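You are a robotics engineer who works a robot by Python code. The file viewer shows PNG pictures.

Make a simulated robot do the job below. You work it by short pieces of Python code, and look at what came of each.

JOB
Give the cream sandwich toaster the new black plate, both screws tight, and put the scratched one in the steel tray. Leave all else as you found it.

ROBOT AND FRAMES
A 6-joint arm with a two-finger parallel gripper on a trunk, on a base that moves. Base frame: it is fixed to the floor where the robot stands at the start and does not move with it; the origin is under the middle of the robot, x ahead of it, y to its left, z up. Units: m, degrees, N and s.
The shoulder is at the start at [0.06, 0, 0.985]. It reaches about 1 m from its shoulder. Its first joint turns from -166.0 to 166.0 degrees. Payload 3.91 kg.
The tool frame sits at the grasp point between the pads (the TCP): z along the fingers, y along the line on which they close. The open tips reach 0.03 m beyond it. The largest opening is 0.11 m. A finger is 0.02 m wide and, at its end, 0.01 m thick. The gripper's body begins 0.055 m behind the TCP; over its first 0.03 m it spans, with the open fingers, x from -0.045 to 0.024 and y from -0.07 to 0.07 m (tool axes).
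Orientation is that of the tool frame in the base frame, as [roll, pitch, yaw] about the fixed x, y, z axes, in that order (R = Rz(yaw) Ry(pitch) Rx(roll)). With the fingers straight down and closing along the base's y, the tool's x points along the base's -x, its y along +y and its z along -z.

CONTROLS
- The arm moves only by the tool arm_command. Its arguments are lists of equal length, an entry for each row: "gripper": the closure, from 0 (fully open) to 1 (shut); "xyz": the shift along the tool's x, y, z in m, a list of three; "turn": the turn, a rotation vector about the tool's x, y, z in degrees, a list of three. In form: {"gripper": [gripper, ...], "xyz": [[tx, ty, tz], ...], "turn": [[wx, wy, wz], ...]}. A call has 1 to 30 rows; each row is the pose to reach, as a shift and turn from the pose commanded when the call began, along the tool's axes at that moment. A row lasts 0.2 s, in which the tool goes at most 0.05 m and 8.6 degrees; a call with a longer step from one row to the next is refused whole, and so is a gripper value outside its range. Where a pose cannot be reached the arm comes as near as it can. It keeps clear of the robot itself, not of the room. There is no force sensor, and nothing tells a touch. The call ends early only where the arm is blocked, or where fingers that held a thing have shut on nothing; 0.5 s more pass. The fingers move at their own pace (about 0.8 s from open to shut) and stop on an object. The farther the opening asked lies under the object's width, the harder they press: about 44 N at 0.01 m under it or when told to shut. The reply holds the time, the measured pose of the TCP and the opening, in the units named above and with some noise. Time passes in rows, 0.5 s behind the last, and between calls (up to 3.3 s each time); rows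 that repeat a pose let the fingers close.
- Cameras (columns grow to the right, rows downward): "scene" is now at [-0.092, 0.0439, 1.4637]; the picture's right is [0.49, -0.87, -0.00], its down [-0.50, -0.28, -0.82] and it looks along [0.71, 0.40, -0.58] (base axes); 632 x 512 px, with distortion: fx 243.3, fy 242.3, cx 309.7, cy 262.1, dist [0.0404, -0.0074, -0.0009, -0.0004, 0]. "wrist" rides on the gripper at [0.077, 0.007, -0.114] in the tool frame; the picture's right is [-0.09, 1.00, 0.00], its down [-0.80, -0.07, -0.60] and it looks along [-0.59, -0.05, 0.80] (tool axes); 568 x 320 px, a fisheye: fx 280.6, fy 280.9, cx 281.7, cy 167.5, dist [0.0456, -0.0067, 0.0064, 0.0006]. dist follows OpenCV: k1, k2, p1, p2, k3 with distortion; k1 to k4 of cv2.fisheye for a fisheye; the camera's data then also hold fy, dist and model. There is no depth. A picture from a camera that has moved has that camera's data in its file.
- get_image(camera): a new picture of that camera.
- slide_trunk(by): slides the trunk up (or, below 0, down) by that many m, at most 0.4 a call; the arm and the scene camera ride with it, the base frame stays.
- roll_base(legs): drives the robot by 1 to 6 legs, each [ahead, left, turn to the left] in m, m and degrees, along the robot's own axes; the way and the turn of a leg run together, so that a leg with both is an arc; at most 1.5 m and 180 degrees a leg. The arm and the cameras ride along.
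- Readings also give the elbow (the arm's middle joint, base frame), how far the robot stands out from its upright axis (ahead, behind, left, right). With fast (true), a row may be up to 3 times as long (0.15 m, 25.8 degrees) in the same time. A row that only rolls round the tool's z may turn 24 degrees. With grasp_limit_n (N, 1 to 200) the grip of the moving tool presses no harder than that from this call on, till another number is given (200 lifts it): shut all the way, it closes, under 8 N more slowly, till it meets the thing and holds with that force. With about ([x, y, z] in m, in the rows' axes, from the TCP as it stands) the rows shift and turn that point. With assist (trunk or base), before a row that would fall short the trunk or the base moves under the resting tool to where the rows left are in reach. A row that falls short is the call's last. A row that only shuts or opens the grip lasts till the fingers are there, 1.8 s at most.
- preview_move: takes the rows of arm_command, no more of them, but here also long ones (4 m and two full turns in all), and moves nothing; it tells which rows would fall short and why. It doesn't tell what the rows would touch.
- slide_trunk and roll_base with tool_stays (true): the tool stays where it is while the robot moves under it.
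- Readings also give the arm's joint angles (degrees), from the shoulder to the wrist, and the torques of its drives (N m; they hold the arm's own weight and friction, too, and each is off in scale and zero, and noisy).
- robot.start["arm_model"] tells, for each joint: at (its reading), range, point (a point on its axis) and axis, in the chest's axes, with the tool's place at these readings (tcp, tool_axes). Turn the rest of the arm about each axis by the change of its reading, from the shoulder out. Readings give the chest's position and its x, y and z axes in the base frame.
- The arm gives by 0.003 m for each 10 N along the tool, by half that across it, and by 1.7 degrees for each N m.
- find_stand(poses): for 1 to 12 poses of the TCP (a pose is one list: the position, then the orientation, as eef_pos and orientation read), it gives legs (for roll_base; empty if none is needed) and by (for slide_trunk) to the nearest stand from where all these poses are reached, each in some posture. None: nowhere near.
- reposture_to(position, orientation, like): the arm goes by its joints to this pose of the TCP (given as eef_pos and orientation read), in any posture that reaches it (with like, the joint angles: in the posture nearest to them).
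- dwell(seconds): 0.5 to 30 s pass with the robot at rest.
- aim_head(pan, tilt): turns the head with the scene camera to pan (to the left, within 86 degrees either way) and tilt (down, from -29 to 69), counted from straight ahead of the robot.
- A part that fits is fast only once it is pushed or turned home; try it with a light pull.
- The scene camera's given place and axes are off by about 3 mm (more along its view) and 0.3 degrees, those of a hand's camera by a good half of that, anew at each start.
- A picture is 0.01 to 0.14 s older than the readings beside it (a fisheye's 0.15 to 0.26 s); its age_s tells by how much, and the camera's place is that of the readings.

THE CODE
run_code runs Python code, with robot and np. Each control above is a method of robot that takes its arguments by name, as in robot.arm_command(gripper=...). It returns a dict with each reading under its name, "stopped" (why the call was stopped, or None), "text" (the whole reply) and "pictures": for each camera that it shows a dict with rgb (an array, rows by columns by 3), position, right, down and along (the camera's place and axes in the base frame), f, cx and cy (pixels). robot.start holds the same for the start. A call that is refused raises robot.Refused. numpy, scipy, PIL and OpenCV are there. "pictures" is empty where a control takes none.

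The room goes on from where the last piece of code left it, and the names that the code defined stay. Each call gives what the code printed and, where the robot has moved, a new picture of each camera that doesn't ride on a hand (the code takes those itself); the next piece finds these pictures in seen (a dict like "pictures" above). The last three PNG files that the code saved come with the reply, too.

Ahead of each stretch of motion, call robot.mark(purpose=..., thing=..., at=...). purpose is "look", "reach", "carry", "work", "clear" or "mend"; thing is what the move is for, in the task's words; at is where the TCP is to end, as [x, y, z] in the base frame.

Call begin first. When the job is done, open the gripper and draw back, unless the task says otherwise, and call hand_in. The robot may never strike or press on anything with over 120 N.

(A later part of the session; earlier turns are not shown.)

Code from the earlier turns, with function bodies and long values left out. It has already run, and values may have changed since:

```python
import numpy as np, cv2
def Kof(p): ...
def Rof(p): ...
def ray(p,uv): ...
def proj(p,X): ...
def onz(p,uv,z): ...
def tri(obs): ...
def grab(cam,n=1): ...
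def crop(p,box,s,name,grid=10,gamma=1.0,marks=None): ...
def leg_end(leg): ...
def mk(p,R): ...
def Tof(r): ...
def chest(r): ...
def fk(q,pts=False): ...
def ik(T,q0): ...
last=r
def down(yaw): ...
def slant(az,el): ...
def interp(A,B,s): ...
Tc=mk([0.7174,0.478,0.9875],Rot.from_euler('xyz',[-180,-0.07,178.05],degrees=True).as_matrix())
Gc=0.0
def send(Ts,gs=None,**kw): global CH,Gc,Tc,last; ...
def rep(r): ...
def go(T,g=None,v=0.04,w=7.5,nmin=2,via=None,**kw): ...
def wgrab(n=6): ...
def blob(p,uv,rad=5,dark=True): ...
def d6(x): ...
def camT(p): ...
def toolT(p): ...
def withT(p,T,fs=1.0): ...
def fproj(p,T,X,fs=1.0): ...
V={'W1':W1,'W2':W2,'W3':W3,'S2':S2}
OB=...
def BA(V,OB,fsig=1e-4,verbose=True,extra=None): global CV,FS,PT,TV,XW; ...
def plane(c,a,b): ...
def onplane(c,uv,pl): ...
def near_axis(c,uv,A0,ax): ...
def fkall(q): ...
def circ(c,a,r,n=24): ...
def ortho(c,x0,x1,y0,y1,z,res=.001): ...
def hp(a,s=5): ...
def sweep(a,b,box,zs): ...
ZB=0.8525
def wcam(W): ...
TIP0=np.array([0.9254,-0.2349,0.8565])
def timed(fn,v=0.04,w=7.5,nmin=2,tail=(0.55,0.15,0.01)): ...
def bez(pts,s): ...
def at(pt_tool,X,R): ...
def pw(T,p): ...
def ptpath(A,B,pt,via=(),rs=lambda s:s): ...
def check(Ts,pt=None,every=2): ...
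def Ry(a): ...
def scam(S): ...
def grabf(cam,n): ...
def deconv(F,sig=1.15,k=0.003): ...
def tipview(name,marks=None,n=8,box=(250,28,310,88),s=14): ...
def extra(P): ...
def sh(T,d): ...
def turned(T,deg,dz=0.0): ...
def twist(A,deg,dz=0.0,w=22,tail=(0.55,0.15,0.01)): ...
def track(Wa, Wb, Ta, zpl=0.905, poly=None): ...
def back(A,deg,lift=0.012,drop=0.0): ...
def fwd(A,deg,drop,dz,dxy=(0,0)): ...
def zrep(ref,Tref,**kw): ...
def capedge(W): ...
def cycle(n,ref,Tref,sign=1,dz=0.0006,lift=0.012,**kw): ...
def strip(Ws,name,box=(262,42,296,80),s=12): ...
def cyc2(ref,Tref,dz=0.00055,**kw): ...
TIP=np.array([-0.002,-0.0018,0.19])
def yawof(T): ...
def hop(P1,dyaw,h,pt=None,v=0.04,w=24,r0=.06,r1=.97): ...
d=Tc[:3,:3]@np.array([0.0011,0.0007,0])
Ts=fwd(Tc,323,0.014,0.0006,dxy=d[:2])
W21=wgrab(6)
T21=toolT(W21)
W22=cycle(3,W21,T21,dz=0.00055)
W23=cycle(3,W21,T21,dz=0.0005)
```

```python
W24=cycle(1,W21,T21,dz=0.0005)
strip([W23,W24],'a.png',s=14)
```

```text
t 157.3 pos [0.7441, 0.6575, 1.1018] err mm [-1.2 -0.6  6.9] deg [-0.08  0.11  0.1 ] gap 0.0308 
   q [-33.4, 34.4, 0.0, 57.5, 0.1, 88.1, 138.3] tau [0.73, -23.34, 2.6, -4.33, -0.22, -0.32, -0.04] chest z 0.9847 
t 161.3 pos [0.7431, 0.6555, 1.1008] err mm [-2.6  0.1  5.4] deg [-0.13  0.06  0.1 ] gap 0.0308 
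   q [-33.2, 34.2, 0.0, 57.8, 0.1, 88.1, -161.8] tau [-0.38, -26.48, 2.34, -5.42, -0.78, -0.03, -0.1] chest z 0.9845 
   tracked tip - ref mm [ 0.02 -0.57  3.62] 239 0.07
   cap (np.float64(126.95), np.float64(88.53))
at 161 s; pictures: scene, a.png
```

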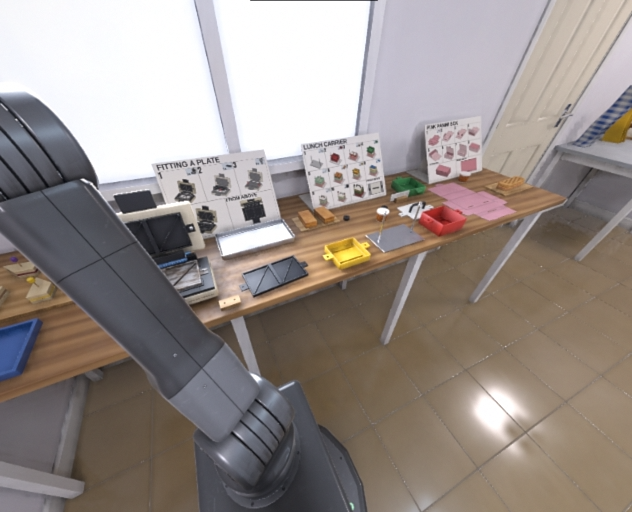

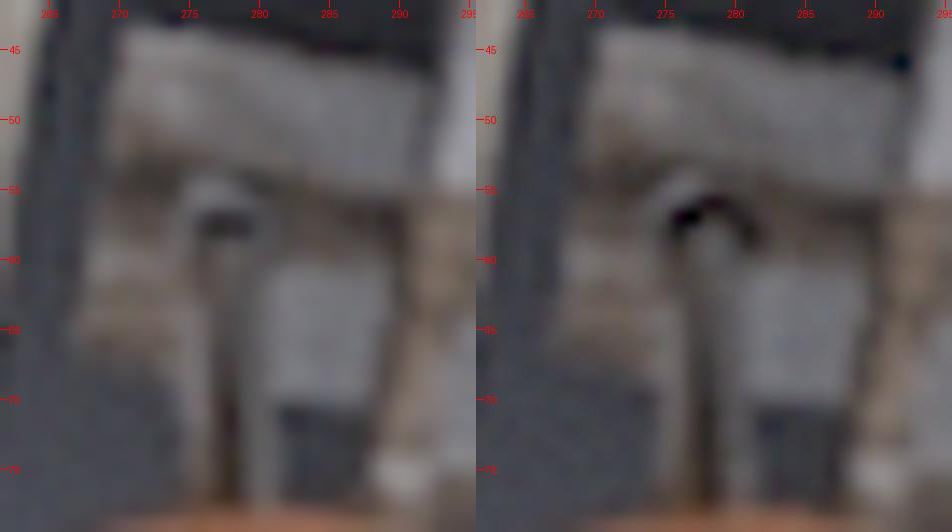

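```python
CL=pw(Tc,TIP).copy();print(CL)
def check(Ts,pt=None,every=2):
    q=last['joint angles']
    for i,T in enumerate(Ts):
        q,e=ik(T,q)
        if i%every==0 or i==len(Ts)-1 or e>1e-3:
            p6,a6=fkall(q)[5];print(i,q.round(0),round(e,4),T[:3,3].round(3),'' if pt is None else pw(T,pt).round(3),'wrist',p6.round(3),'housing',(p6+a6*.095).round(3))
B=at(TIP,[TIP0[0]-0.0003,TIP0[1]+0.001,ZB+0.004],slant(-76.2,26.5))
def ss(s,a,b): t=np.clip((s-a)/(b-a),0,1);return t*t*(3-2*t)
Ts=timed(ptpath(Tc.copy(),B,TIP,via=[[*CL[:2],0.99],[*CL[:2],0.98],[0.74,0.25,0.97],[0.92,-0.22,0.99]],rs=lambda s:ss(s,.12,1.0)),v=0.046,w=8.2)
check(Ts,TIP);print(len(Ts))
```

```text
[0.7432 0.6564 0.9054]
0 [ -33.   34.    0.   56.    0.   90. -162.] 0.0 [0.746 0.655 1.113] [0.743 0.656 0.923] wrist [0.746 0.655 1.318] housing [0.686 0.729 1.318]
2 [ -31.   27.    0.   60.   -5.   90. -157.] 0.0 [0.734 0.604 1.157] [0.747 0.596 0.967] wrist [0.717 0.614 1.361] housing [0.66  0.689 1.352]
4 [ -29.   19.    0.   74.  -15.   83. -146.] 0.0 [0.718 0.531 1.158] [0.756 0.502 0.974] wrist [0.674 0.563 1.355] housing [0.62  0.638 1.331]
6 [ -25.   14.    0.   85.  -25.   75. -134.] 0.0 [0.713 0.45  1.147] [0.77  0.397 0.974] wrist [0.65  0.51  1.333] housing [0.6   0.581 1.293]
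8 [ -16.   12.    0.   94.  -36.   66. -122.] 0.0 [0.721 0.364 1.131] [0.789 0.285 0.972] wrist [0.646 0.452 1.3  ] housing [0.602 0.517 1.247]
10 [  -6.   15.    0.   99.  -47.   57. -110.] 0.0 [0.739 0.28  1.111] [0.811 0.178 0.968] wrist [0.661 0.393 1.263] housing [0.619 0.45  1.199]
12 [  4.  21.   0. 100. -59.  50. -97.] 0.0 [0.764 0.199 1.089] [0.834 0.077 0.961] wrist [0.689 0.332 1.225] housing [0.645 0.379 1.154]
14 [ 14.  29.   0.  97. -71.  46. -83.] 0.0 [0.794 0.119 1.065] [ 0.858 -0.019  0.951] wrist [0.726 0.27  1.186] housing [0.678 0.307 1.112]
16 [ 21.  38.   0.  90. -81.  45. -72.] 0.0 [0.828 0.043 1.037] [ 0.883 -0.108  0.935] wrist [0.768 0.207 1.145] housing [0.717 0.237 1.07 ]
18 [ 27.  49.   0.  80. -86.  45. -65.] 0.0 [ 0.862 -0.029  1.   ] [ 0.909 -0.189  0.908] wrist [0.813 0.145 1.096] housing [0.761 0.171 1.022]
20 [ 29.  57.   0.  73. -90.  46. -59.] 0.0 [ 0.882 -0.069  0.95 ] [ 0.925 -0.233  0.863] wrist [0.839 0.109 1.042] housing [0.782 0.133 0.969]
22 [ 29.  58.   0.  73. -91.  45. -58.] 0.0 [ 0.883 -0.07   0.943] [ 0.925 -0.234  0.856] wrist [0.839 0.108 1.035] housing [0.782 0.131 0.962]
23
at 161 s; pictures: none, as the robot has not moved
```

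```python
def laydown_path(B):
    Pv=np.array([0,0,0.016]);tip=pw(B,TIP);R=B[:3,:3];d=R[:,2].copy();d[2]=0;d/=np.linalg.norm(d)
    B1=B.copy();B1[2,3]-=0.004;P0=pw(B1,Pv);tip=pw(B1,TIP);L=np.hypot((tip-P0)@d,P0[2]-tip[2]);a0=np.arcsin((P0[2]-tip[2])/L)
    a1=np.arcsin((0.8755+(R@Pv)[2]-tip[2])/L)
    def fn(s):
        a=a0+(a1-a0)*s;return at(Pv,P0-d*L*(np.cos(a)-np.cos(a0))+[0,0,L*(np.sin(a)-np.sin(a0))],R)
    return [B1]+timed(fn,v=0.014)
A=turned(Tc,0,0.012)
Ts=[turned(Tc,0,0.004),A]+timed(ptpath(A,B,TIP,via=[[*CL[:2],0.99],[*CL[:2],0.98],[0.74,0.25,0.97],[0.92,-0.22,0.99]],rs=lambda s:ss(s,.12,1.0)),v=0.046,w=8.2)
Ls=laydown_path(B);print(Ls[-1][:3,3])
robot.mark(purpose='carry',thing="the screwdriver",at=Ls[-1][:3,3].tolist())
send(Ts);Wa=wgrab(4)
send(Ls,grasp_limit_n=3);Wb=wgrab(4)
crop(Wa,(0,0,568,320),2,'a.png',grid=50);crop(Wb,(0,0,568,320),2,'b.png',grid=50)
```

```text
[ 0.8786 -0.0521  0.8755]
t 167.4 pos [0.8812, -0.069, 0.9456] err mm [-1.8  1.1  2.5] deg [-0.08  0.3  -0.03] gap 0.0308 
   q [29.3, 56.9, 0.0, 73.8, -91.1, 45.6, -58.1] tau [-0.07, -40.54, 2.4, -6.08, -0.51, 0.6, -0.16] chest z 0.9848 
t 169.4 pos [0.8768, -0.0515, 0.8767] err mm [-1.8  0.6  1.2] deg [-0.16 -0.18  0.07] gap 0.0319 
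   q [28.8, 62.1, 0.0, 76.7, -98.9, 46.7, -46.2] tau [0.56, -40.54, 2.28, -4.79, -0.2, 0.51, -0.04] chest z 0.9848
at 169 s; pictures: scene, a.png, b.png
```

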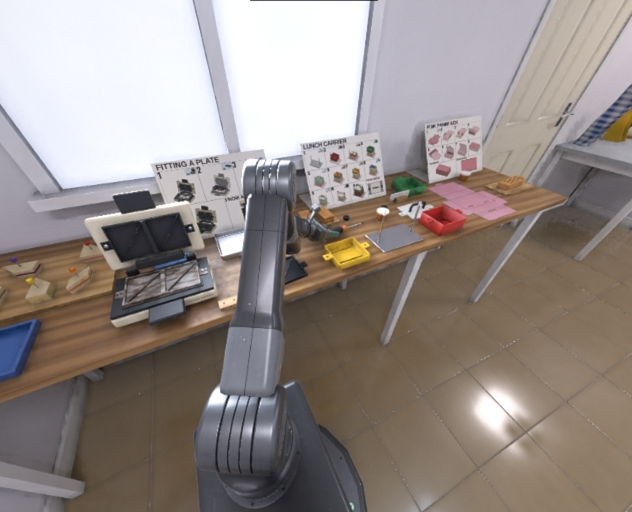

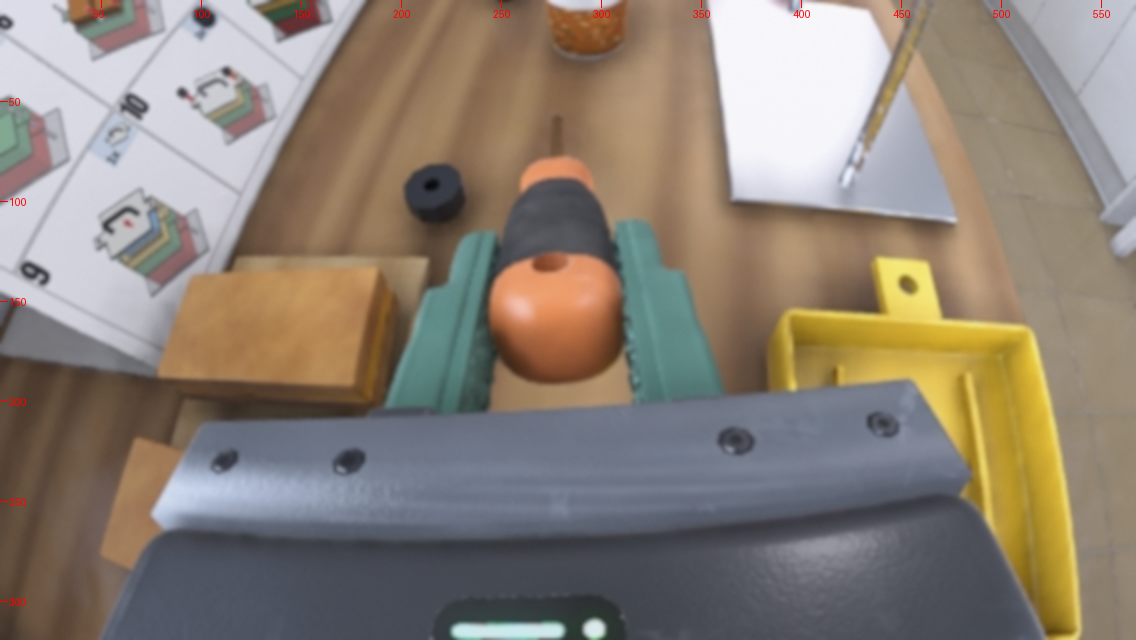

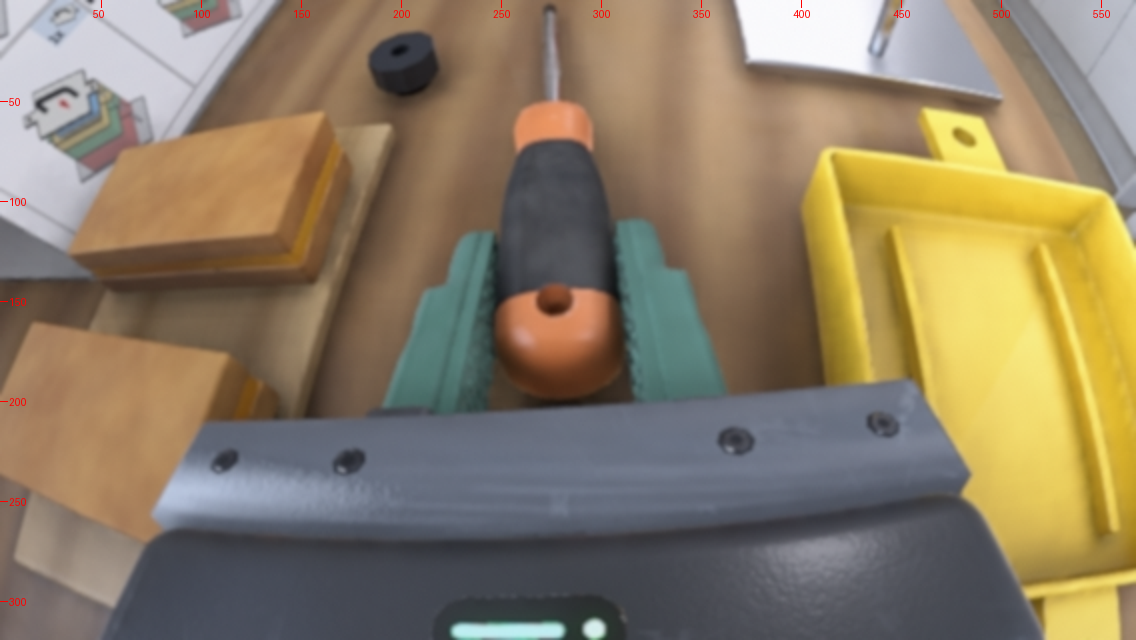

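```python
def g_of(w): return 1-w/0.11
def up(T,dz): T=T.copy();T[2,3]+=dz;return T
A=Tc.copy()
robot.mark(purpose='clear',thing="the screwdriver",at=up(A,.045)[:3,3].tolist())
send([A,A,A,up(A,.004),up(A,.018),up(A,.036),up(A,.044),up(A,.045)],[g_of(.037),g_of(.037),g_of(.05)]+[g_of(.05)]*5,grasp_limit_n=14)
W25=wgrab(4);crop(W25,(0,0,568,320),2,'a.png',grid=50)
FT=np.array([0,0,0.03])
B=at(FT,[0.7660,0.4280,0.930],down(276))
robot.mark(purpose='reach',thing="the right screw",at=[0.766,0.428,0.937])
Ts=timed(ptpath(Tc.copy(),B,FT,via=[[0.87,-0.04,0.99],[0.768,0.41,1.0]],rs=lambda s:ss(s,0,.95)),v=0.046,w=8.2)
check(Ts,FT,4)
send(Ts,np.linspace(Gc,g_of(.022),len(Ts)))
W26=wgrab(6);crop(W26,(0,0,568,320),2,'b.png',grid=50)
m=proj(wcam(W26),[PT['scR']+[0,0,.0037],PT['oRf'],PT['oRb']]);print(m)
crop(W26,(230,70,330,170),10,'c.png',grid=5,marks=m)
```

```text
t 172.0 pos [0.8775, -0.0511, 0.9222] err mm [-1.1  1.   1.7] deg [-0.  0. -0.] gap 0.0499 
   q [28.3, 57.8, 0.0, 76.4, -93.9, 46.4, -52.9] tau [0.59, -39.11, 1.61, -5.51, -0.53, 0.55, -0.12] chest z 0.9848 
0 [ 27.  56.   0.  77. -91.  47. -54.] 0.0 [ 0.875 -0.042  0.934] [ 0.882 -0.068  0.921] wrist [0.832 0.135 1.028] housing [0.77  0.157 0.959]
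4 [ 13.  41.   0.  82. -52.  54. -76.] 0.0 [0.838 0.109 0.991] [0.842 0.09  0.969] wrist [0.809 0.244 1.143] housing [0.774 0.307 1.08 ]
8 [  0.  33.   0.  80. -19.  66. -85.] 0.0 [0.799 0.28  1.004] [0.8   0.272 0.975] wrist [0.787 0.339 1.2  ] housing [0.766 0.428 1.172]
12 [-10.  33.   0.  82.  -0.  64. -80.] 0.0 [0.766 0.425 0.966] [0.766 0.425 0.936] wrist [0.766 0.425 1.171] housing [0.74  0.516 1.171]
14 [-10.  34.   0.  83.  -0.  64. -79.] 0.0 [0.766 0.428 0.96 ] [0.766 0.428 0.93 ] wrist [0.766 0.428 1.165] housing [0.739 0.519 1.165]
t 176.5 pos [0.7653, 0.4275, 0.961] err mm [-0.7 -0.5  1. ] deg [ 0.11 -0.09  0.1 ] gap 0.023 
   q [-10.0, 33.3, 0.0, 83.1, 0.0, 63.4, -80.0] tau [-0.85, -29.93, 2.76, -5.4, -0.74, 0.14, -0.02] chest z 0.9852 
[[279.0352 115.9894]
 [300.1546  94.5343]
 [253.7013  98.262 ]]
at 176 s; pictures: scene, a.png, b.png, c.png
```

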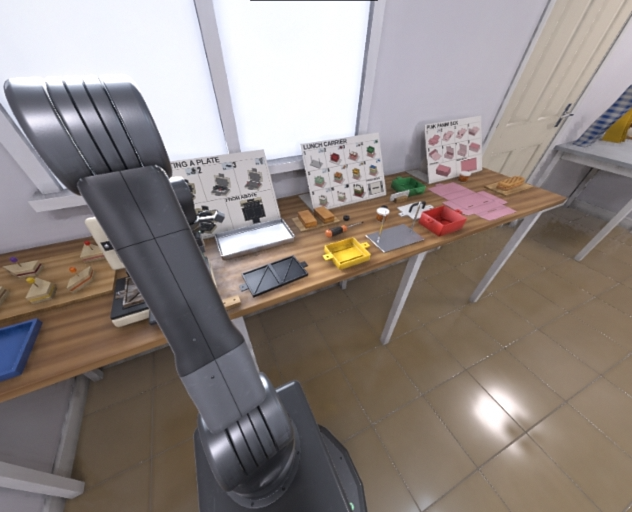

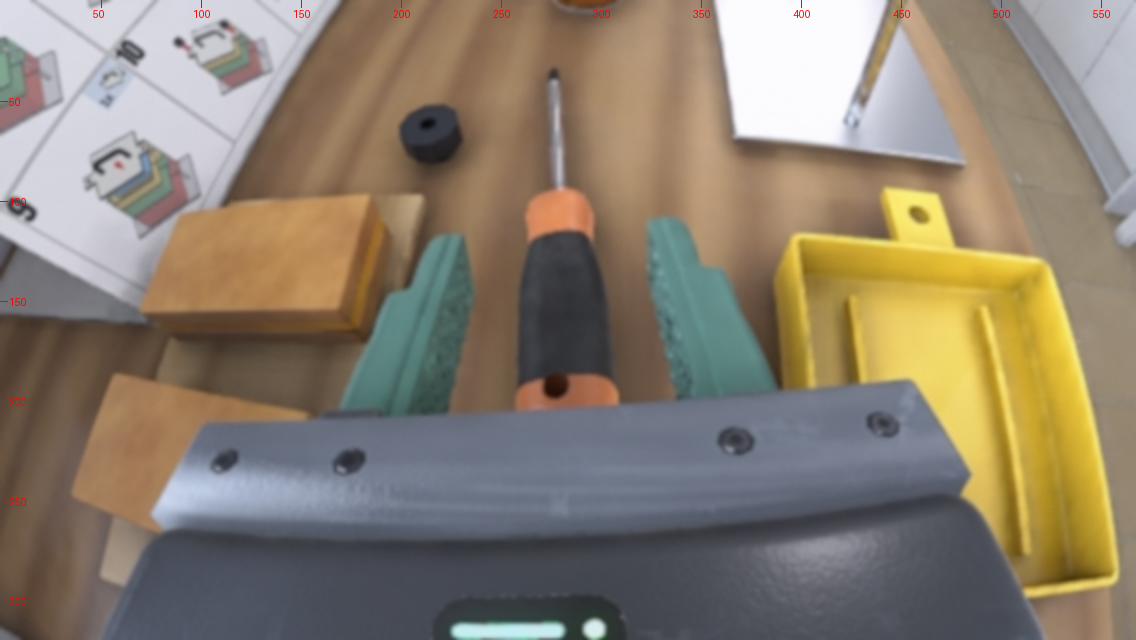

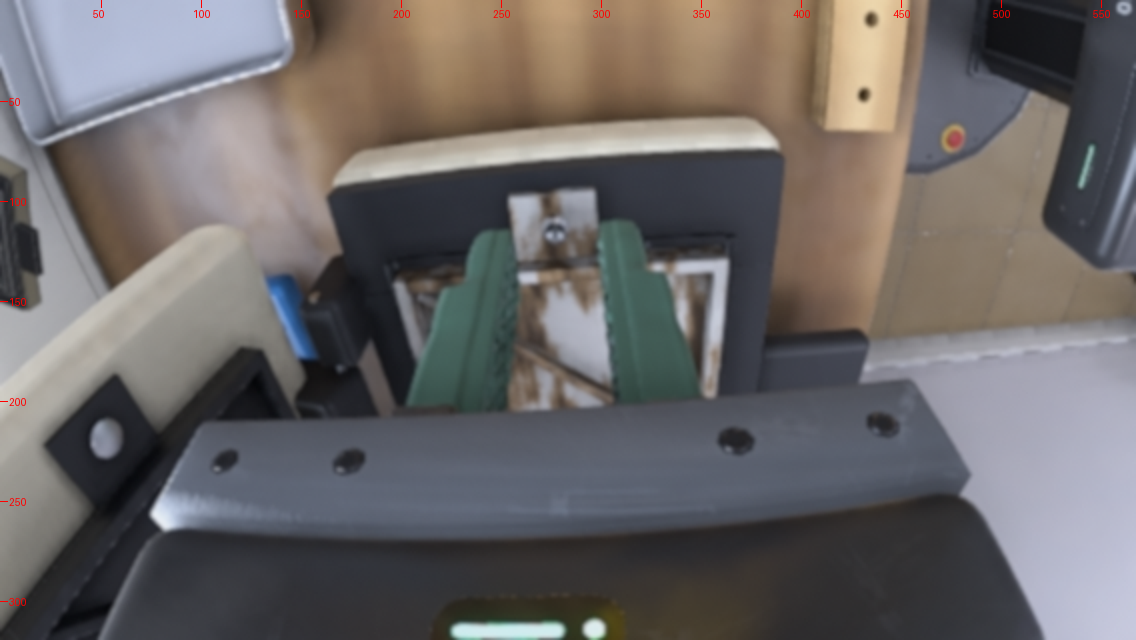

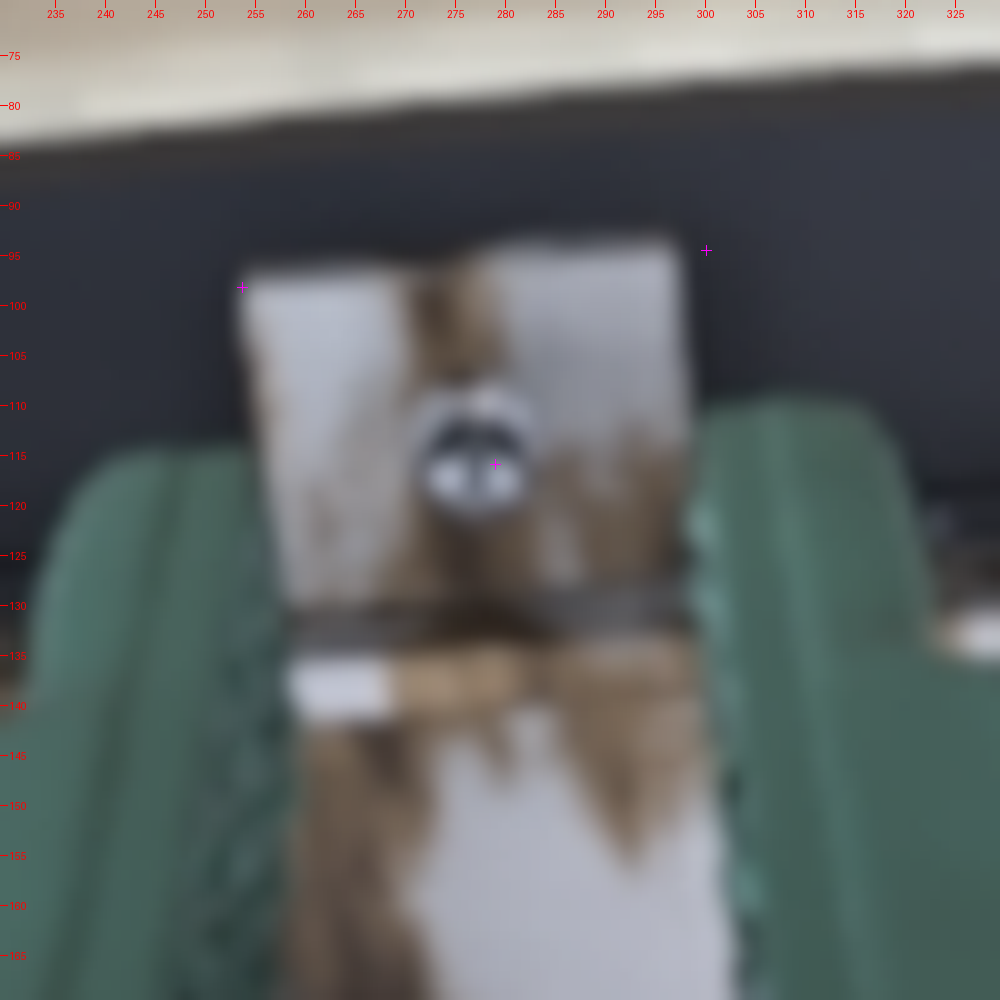

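```python
V['W26']=W26
OB['holeR']['W26']=blob(W26,(435,9.5));OB['holeL']['W26']=blob(W26,(431.5,47));OB['deckFR']['W26']=(392.5,76)
# lug: use the middle of its outer edge, which is free of corner bias
OB['oRm']={'W1':(216.9,155.8),'W9':(355,40.5),'W26':(275.4,94.7)}
BA(V,OB,verbose=['scR','scL','oRf','oRb','oRm','holeR','holeL','lugL','lugR','opFR','deckFR'],extra=extra)
ct=withT(W26,XW);print(proj(ct,[[.01,0,.03],[0,0,.03],[-.01,0,.03]]))
S=onz(CV['W26'],(277,115.3),0.9125);print(S,pw(np.linalg.inv(TV['W26']),S),TV['W26'][:3,3])
print('rim',pw(np.linalg.inv(TV['W26']),onz(CV['W26'],(278,134.2),0.9126)))
zz=np.arange(.895,.915,.00025)
def sweep(a,b,box,zs,res=.0005):
    o=[np.corrcoef(hp(ortho(CV[a],*box,z,res),8).ravel(),hp(ortho(CV[b],*box,z,res),8).ravel())[0,1] for z in zs];print(a,b,zs[np.argmax(o)].round(4),np.max(o).round(2))
for b in ('W1','W9','W10'): sweep('W26',b,(.748,.785,.412,.425),zz)
```

```text
chi2 123.2 dof 156 mount [ 1.61 -0.22  2.7   0.01  0.1  -0.09 -0.  ] sd [0.24 0.52 0.74 0.09 0.06 0.06 0.01] fing [-0.37 -1.26  0.77]
W1 [-1.06  1.18  1.22  0.02 -0.02  0.02] rms 0.26 worst deckFL [-0.6  0.4]
W2 [-0.25  0.79  0.56  0.    0.06  0.04] rms 0.22 worst t8 [ 0.6 -0. ]
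W3 [-0.13  0.4  -0.31 -0.01  0.01  0.03] rms 0.21 worst cline [-0.5 -0.1]
S2 [ 3.53 -0.04  6.01 -0.09  0.34  0.25] rms 0.3 worst deckFR [ 0.7 -0.5]
W4 [ 0.04 -0.56  0.33  0.   -0.04 -0.  ] rms 0.22 worst t1 [-0.1  0.5]
W9 [ 0.36 -0.51 -0.49  0.01  0.   -0.01] rms 0.25 worst t6 [-0.4  0.5]
W10 [-0.67  1.21 -1.43 -0.01 -0.01 -0.12] rms 0.25 worst deckFL [-0.7  0.4]
W26 [-0.68  0.51 -0.21 -0.03 -0.    0.03] rms 0.29 worst deckFR [-0.5  0.4]
holeR [0.6496 0.3557 0.8666] [0.5 0.5 1.1]
holeL [0.6465 0.3853 0.8666] [0.5 0.5 1.1]
lugL [0.7044 0.325  0.8554] [0.5 0.5 1.2]
lugR [0.746  0.1032 0.8553] [0.5 1.  1.2]
scR [0.7651 0.4285 0.909 ] [0.5 0.4 1.2]
scL [0.741  0.6544 0.9088] [0.7 1.1 1.2]
deckFR [0.6899 0.4033 0.8999] [0.5 0.4 1.1]
oRf [0.7518 0.4167 0.9048] [0.5 0.5 1.2]
oRb [0.7817 0.4198 0.9049] [0.5 0.4 1.1]
opFR [0.707  0.4362 0.9123] [0.5 0.5 1.3]
oRm [0.7666 0.4182 0.9047] [0.5 0.4 1.2]
[[276.5126 110.6645]
 [278.1757 126.5209]
 [279.7399 141.4469]]
[0.7655 0.4294 0.9125] [-0.0024 -0.0012  0.0498] [0.7645 0.4268 0.9623]
rim [-0.0162 -0.0018  0.0497]
W26 W1 0.905 0.87
W26 W9 0.9057 0.95
W26 W10 0.9047 0.7
at 176 s; pictures: none, as the robot has not moved
```

```python
def descend(d,fr=(.15,.45,.75,.93,1.)):
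    A=Tc.copy();d=np.array(d);return [sh(A,[d[0]*min(1,2*s),d[1]*min(1,2*s),d[2]*s]) for s in fr]
Ts=descend([-0.0015,-0.0012,0.0264])
send(Ts,np.linspace(Gc,g_of(.017),len(Ts)))
send([Tc.copy()],[1.0],grasp_limit_n=15)
GR=Tc.copy();W27=wgrab(6)
robot.mark(purpose='carry',thing="the right screw",at=[0.650,0.356,0.90])
A=Tc.copy();send([up(A,z) for z in (.002,.006,.012,.018,.0215,.022,.022)])
W28=wgrab(6)
strip([W27,W28],'a.png',box=(245,85,310,165),s=11)
```

```text
t 177.8 pos [0.7668, 0.4298, 0.9356] err mm [-0.2  0.2  2. ] deg [-0.01  0.1   0.  ] gap 0.0167 
   q [-10.3, 35.5, 0.0, 84.4, 0.0, 60.1, -79.7] tau [-0.12, -30.18, 2.64, -5.68, -0.79, -0.03, -0.13] chest z 0.9852 
t 179.6 pos [0.7671, 0.4302, 0.9361] err mm [0.1 0.6 2.5] deg [-0.29 -0.13  0.  ] gap 0.0082 
   q [-10.5, 35.5, 0.0, 84.4, -0.3, 59.9, -79.4] tau [0.06, -28.19, 2.74, -4.83, -0.46, 0.11, -0.17] chest z 0.9852 
t 181.1 pos [0.7663, 0.4299, 0.9574] err mm [-0.7  0.3  1.8] deg [-0.19 -0.12  0.1 ] gap 0.0082 
   q [-10.4, 33.8, 0.0, 83.1, -0.3, 62.9, -79.4] tau [0.03, -28.7, 2.47, -5.71, -0.81, 0.12, -0.07] chest z 0.9852
at 181 s; pictures: scene, a.png
```

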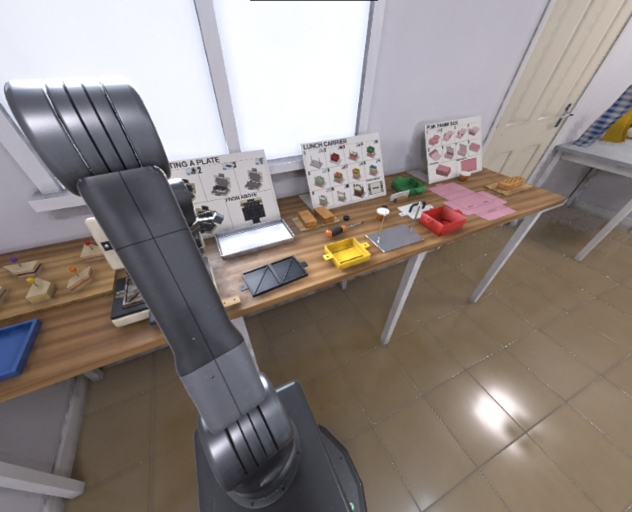

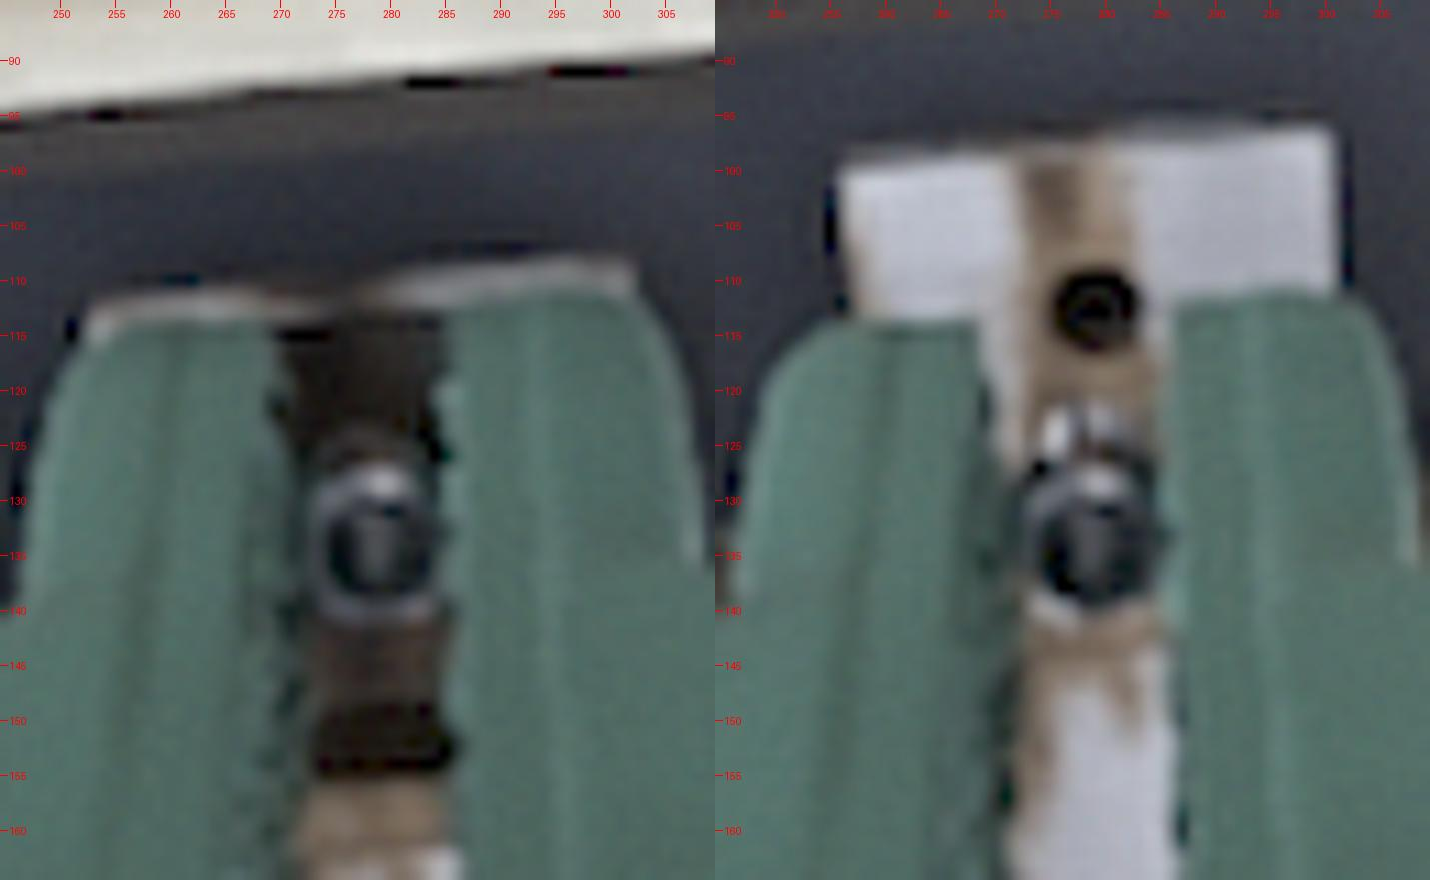

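```python
hd=onz(ct,(278.7,134.5),0.0243);print(hd,onplane(ct,(277.8,124.2),(np.array([1.,0,0]),hd[0])))
print('hole',onz(ct,(279,112.6),0.0574-0.0254+0.0215))
ST=onz(ct,(277.8,124.2),0.0355);print(ST)
Ts=hop(PT['holeR']+[0.0012,0.0005,0.005],0,0.945,pt=ST,v=0.035,w=8)
check(Ts,ST,1)
send(Ts)
W29=wgrab(6);h=blob(W29,proj(wcam(W29),PT['holeR']),6);print(h,proj(wcam(W29),PT['holeR']))
strip([W29],'a.png',box=(235,75,320,180),s=10);crop(W29,(0,0,568,320),2,'b.png',grid=50)
```

```text
[-0.002   0.0002  0.0243] [-0.002  -0.0005  0.0367]
hole [-0.0024  0.0001  0.0535]
[-0.0014 -0.0004  0.0355]
0 [-10.  33.   0.  82.  -0.  65. -80.] 0.0 [0.766 0.429 0.968] [0.766 0.43  0.932] wrist [0.766 0.429 1.173] housing [0.739 0.52  1.173]
1 [ -9.  30.   0.  85.  -0.  64. -81.] 0.0 [0.747 0.416 0.975] [0.747 0.418 0.94 ] wrist [0.747 0.417 1.18 ] housing [0.721 0.508 1.18 ]
2 [ -8.  27.   0.  90.  -0.  62. -82.] 0.0 [0.721 0.4   0.973] [0.721 0.401 0.937] wrist [0.721 0.4   1.178] housing [0.697 0.492 1.178]
3 [ -7.  25.   0.  95.  -0.  59. -83.] 0.0 [0.695 0.384 0.965] [0.696 0.385 0.929] wrist [0.695 0.384 1.17 ] housing [0.674 0.476 1.17 ]
4 [ -6.  24.   0. 100.  -0.  56. -84.] 0.0 [0.672 0.369 0.951] [0.672 0.37  0.915] wrist [0.672 0.369 1.156] housing [0.653 0.462 1.156]
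5 [ -4.  24.   0. 105.  -0.  51. -85.] 0.0 [0.655 0.358 0.928] [0.655 0.359 0.893] wrist [0.655 0.358 1.133] housing [0.637 0.451 1.133]
6 [ -4.  26.   0. 106.  -0.  48. -86.] 0.0 [0.651 0.355 0.912] [0.651 0.356 0.877] wrist [0.651 0.355 1.117] housing [0.634 0.448 1.117]
7 [ -4.  26.   0. 106.  -0.  47. -86.] 0.0 [0.651 0.355 0.907] [0.651 0.356 0.872] wrist [0.651 0.355 1.112] housing [0.634 0.448 1.112]
8 [ -4.  26.   0. 107.  -0.  47. -86.] 0.0 [0.651 0.355 0.907] [0.651 0.356 0.872] wrist [0.651 0.355 1.112] housing [0.634 0.448 1.112]
t 183.2 pos [0.6484, 0.3527, 0.9101] err mm [-2.2 -2.1  3. ] deg [-0.19 -0.12  0.1 ] gap 0.0082 
   q [-4.4, 25.4, 0.0, 107.1, -0.3, 47.3, -85.4] tau [-0.39, -20.78, 3.03, -3.92, -0.66, 0.02, -0.09] chest z 0.9852 
[277.1099 119.1926] [276.169  120.7209]
at 183 s; pictures: scene, a.png, b.png
```

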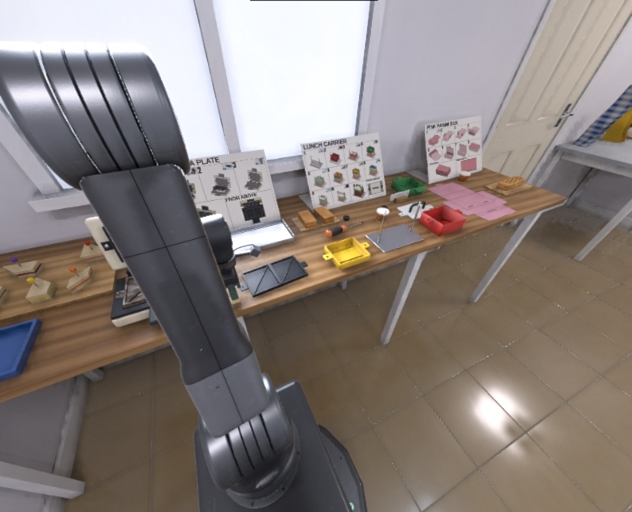

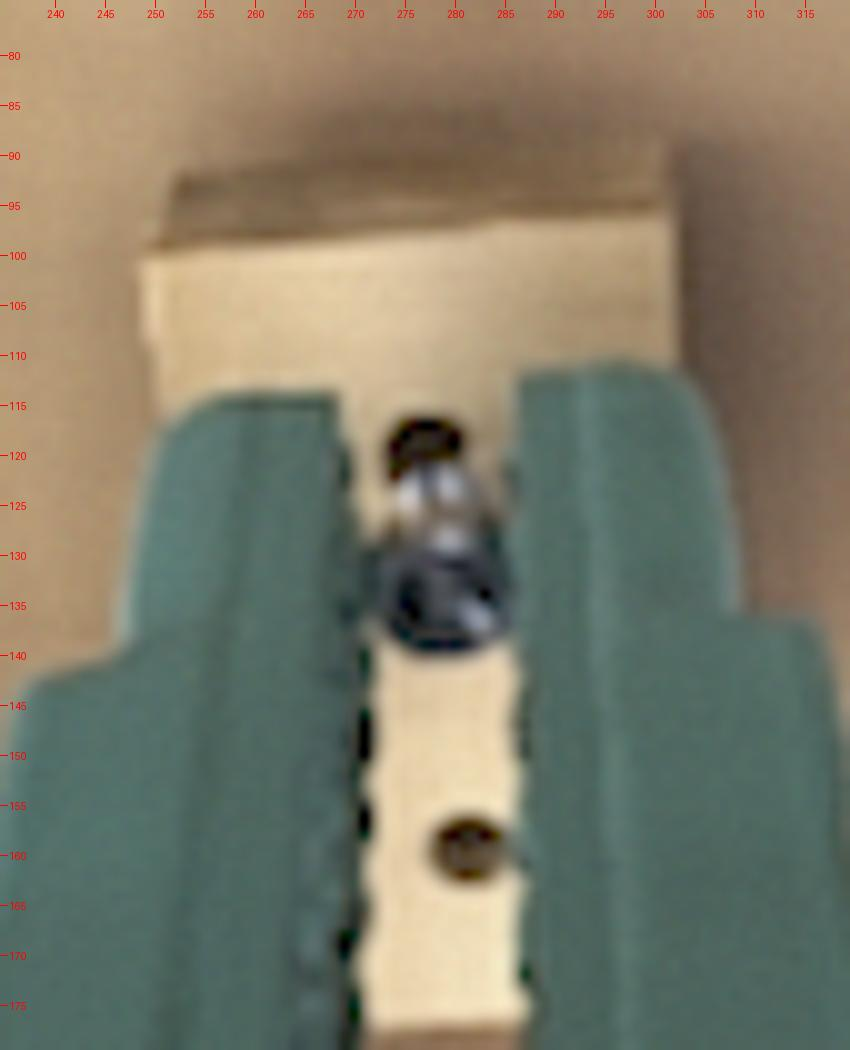

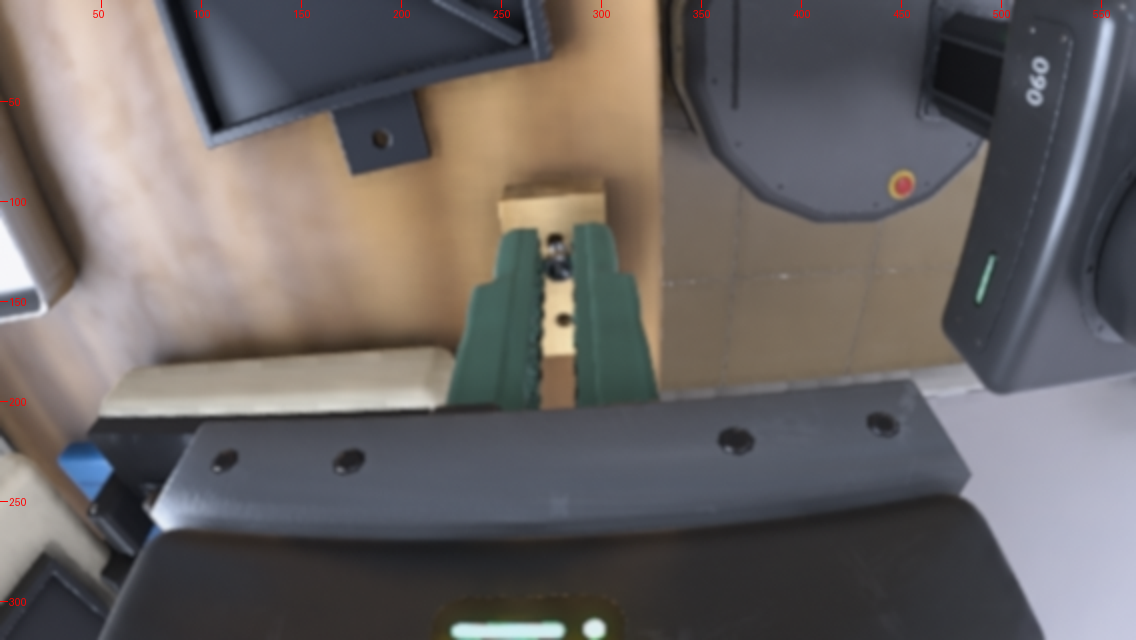

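```python
ST=np.array([-0.0018,-0.0005,0.0363])
h2=blob(W29,(281.3,159.5),5.5)
for z in (.0425,.0435,.0445): a,b=onz(ct,[(277,119.5),h2],z);print(a,np.linalg.norm(a-b))
hT=onz(ct,(277,119.5),0.0438);d=hT-ST;print(d)
send(descend([d[0],d[1],0.0122],fr=(.1,.3,.5,.7,.88,.98,1.)))
W30=wgrab(6);strip([W29,W30],'a.png',box=(245,85,310,180),s=10)
```

```text
[-0.0017 -0.001   0.0425] 0.029927878271585228
[-0.0022 -0.0011  0.0435] 0.030121963325473296
[-0.0027 -0.0011  0.0445] 0.030316048379361377
[-0.0006 -0.0006  0.0075]
t 184.7 pos [0.6508, 0.3543, 0.8968] err mm [-0.3 -1.2  1.9] deg [-0.19 -0.12  0.1 ] gap 0.0082 
   q [-4.4, 27.2, 0.0, 107.4, -0.3, 45.3, -85.4] tau [-0.47, -21.88, 2.24, -4.14, -0.66, 0.08, -0.02] chest z 0.9852
at 185 s; pictures: scene, a.png
```

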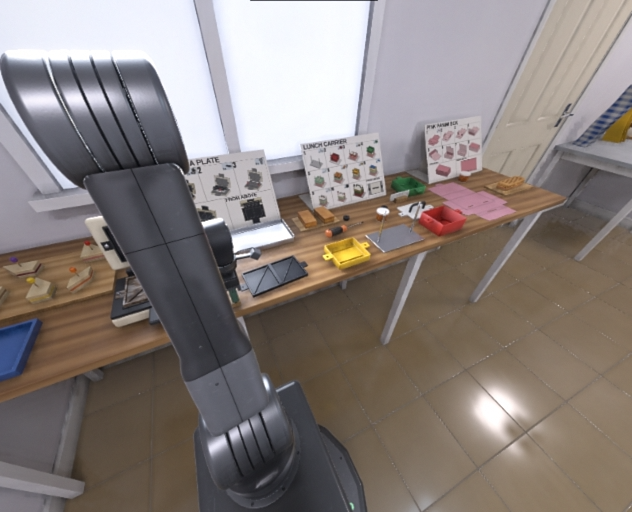

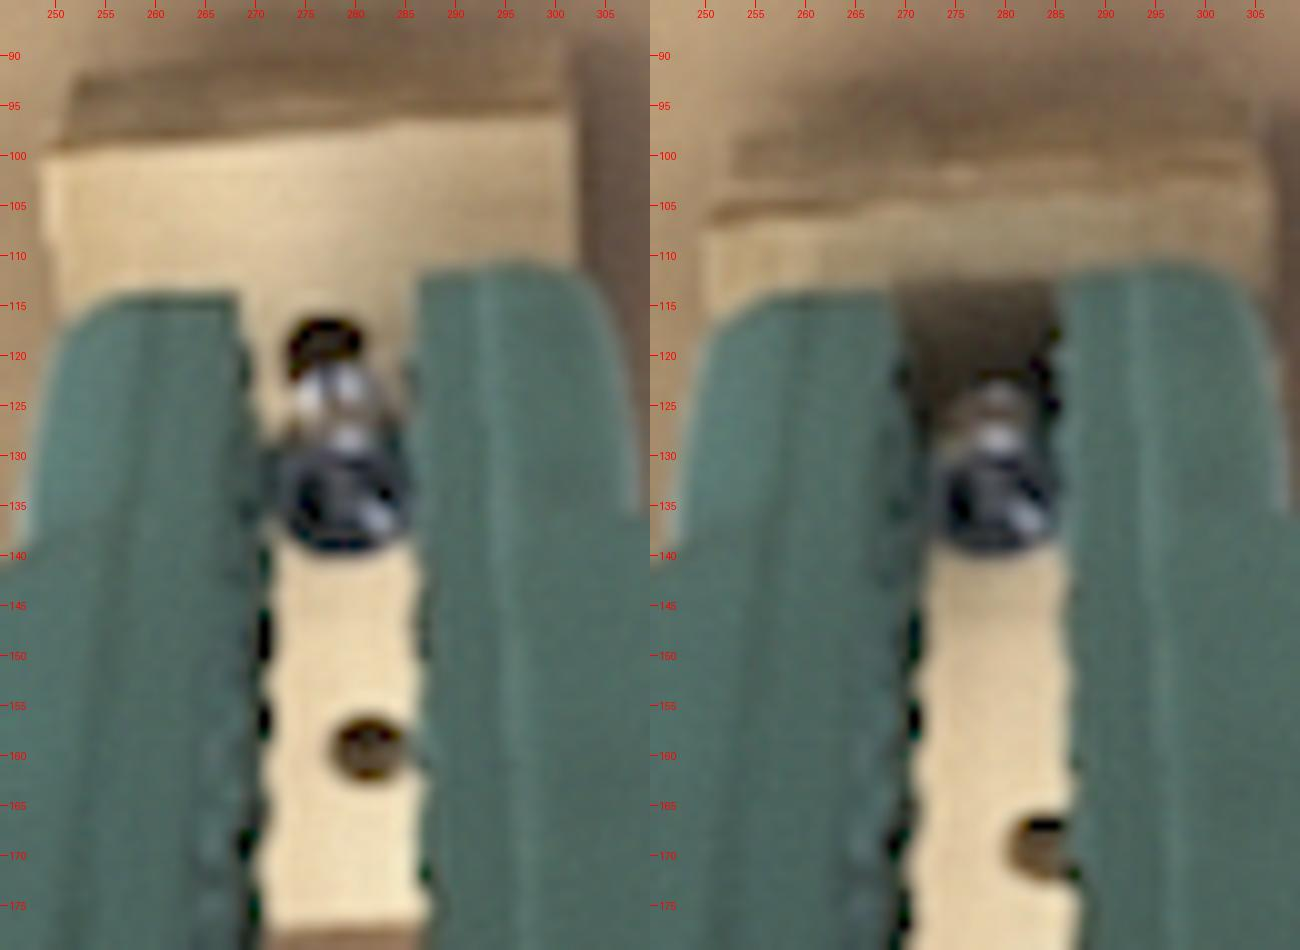

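```python
BR=Tc.copy();A=Tc.copy()
robot.mark(purpose='clear',thing="the right screw",at=up(A,.02)[:3,3].tolist())
send([A,A,up(A,.004),up(A,.013),up(A,.019),up(A,.02)],[g_of(.02)]*6)
W31=wgrab(6)
robot.mark(purpose='reach',thing="the left screw",at=[0.742,0.656,0.935])
send(hop([0.7425,0.6555,0.930],0,0.965,pt=FT,v=0.046,w=8))
W32=wgrab(6);print(proj(wcam(W32),PT['scL']+[0,0,.0037]))
strip([W31,W32],'a.png',box=(245,80,310,170),s=10);crop(W32,(0,0,568,320),2,'b.png',grid=50)
```

```text
t 186.7 pos [0.6497, 0.3557, 0.9161] err mm [-1.4  0.2  1.2] deg [-0.19 -0.12  0.1 ] gap 0.0199 
   q [-4.4, 24.8, 0.0, 106.5, -0.3, 48.6, -85.4] tau [-0.01, -21.71, 2.26, -4.3, -0.62, 0.09, -0.13] chest z 0.9852 
t 190.1 pos [0.7401, 0.6559, 0.9609] err mm [-2.4  0.4  0.9] deg [-0.29 -0.13  0.1 ] gap 0.0199 
   q [-33.6, 40.1, 0.0, 71.5, -0.3, 68.4, -56.4] tau [0.14, -33.51, 2.88, -6.23, -0.86, 0.05, -0.11] chest z 0.9842 
[277.0464 111.9324]
at 190 s; pictures: scene, a.png, b.png
```

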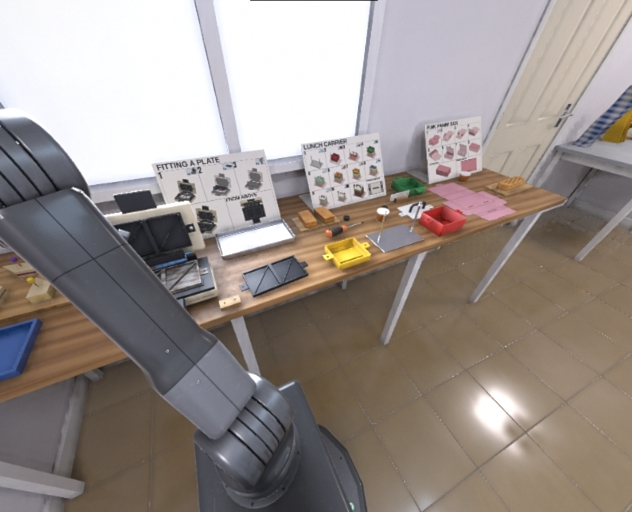

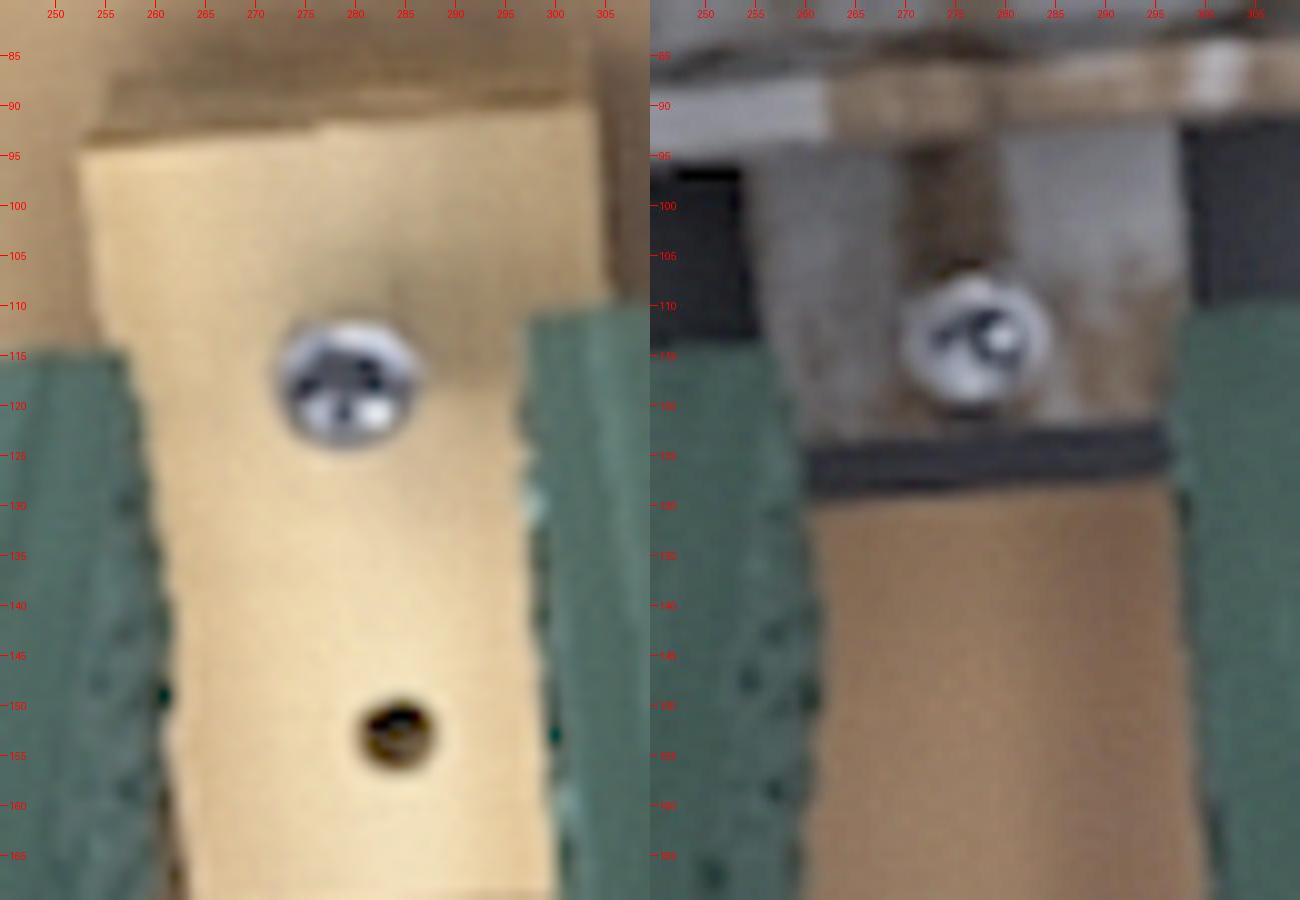

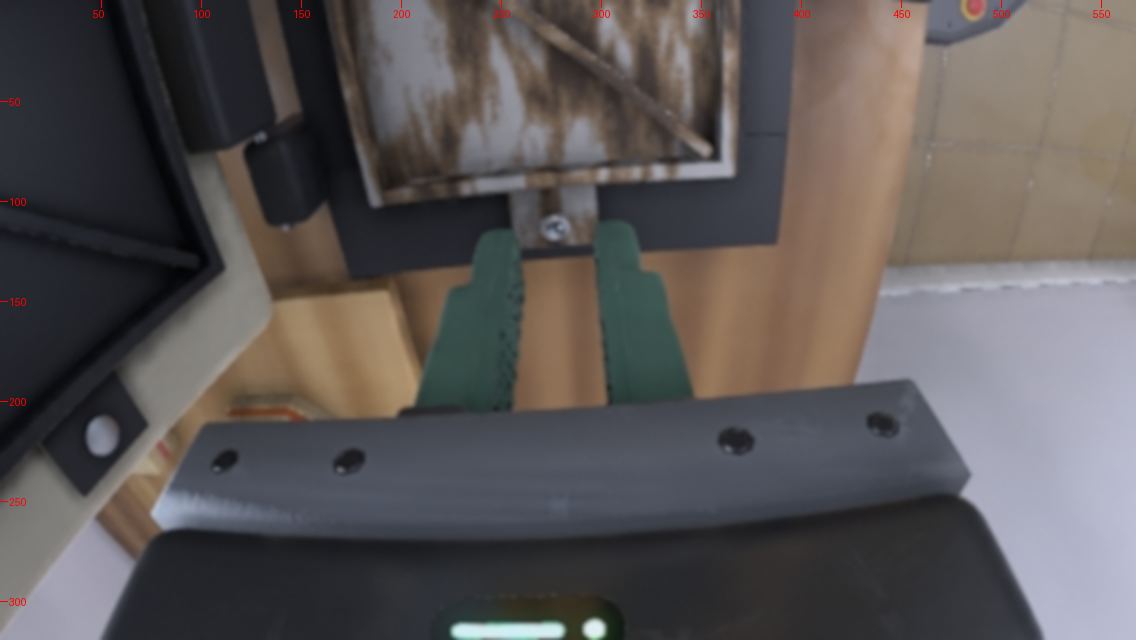

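```python
s=onz(ct,(277,114.2),0.0495);print(s,onz(ct,(276,93.3),0.0495))
Ts=descend([s[0]-0.0005,s[1],0.0262])
send(Ts,np.linspace(Gc,g_of(.0165),len(Ts)))
send([Tc.copy()],[1.0])
GL=Tc.copy();W33=wgrab(6)
robot.mark(purpose='carry',thing="the left screw",at=[0.647,0.385,0.897])
A=Tc.copy();send([up(A,z) for z in (.002,.006,.012,.018,.0215,.022)])
W34=wgrab(6)
strip([W33,W34],'a.png',box=(245,85,310,165),s=11)
```

```text
[-0.0015 -0.0011  0.0495] [ 0.0127 -0.0004  0.0495]
t 191.4 pos [0.7411, 0.6572, 0.9361] err mm [-2.3 -0.4  2.3] deg [-0.3  -0.03  0.1 ] gap 0.0171 
   q [-33.6, 42.0, 0.0, 72.8, -0.3, 65.3, -56.3] tau [0.16, -32.79, 2.48, -6.57, -0.82, 0.12, -0.16] chest z 0.9842 
t 192.6 pos [0.7424, 0.6567, 0.935] err mm [-1.  -0.9  1.2] deg [-0.22  0.18  0.1 ] gap 0.0077 
   q [-33.5, 42.2, 0.0, 72.5, -0.1, 65.5, -56.5] tau [0.43, -33.6, 2.44, -7.71, -0.87, -0.24, -0.14] chest z 0.9842 
t 194.1 pos [0.7418, 0.656, 0.9575] err mm [-1.6 -1.6  1.7] deg [-0.21  0.08  0.1 ] gap 0.0077 
   q [-33.5, 40.5, 0.0, 71.4, -0.1, 68.2, -56.4] tau [-0.76, -33.03, 2.19, -5.99, -0.84, 0.11, -0.06] chest z 0.9842
at 194 s; pictures: scene, a.png
```

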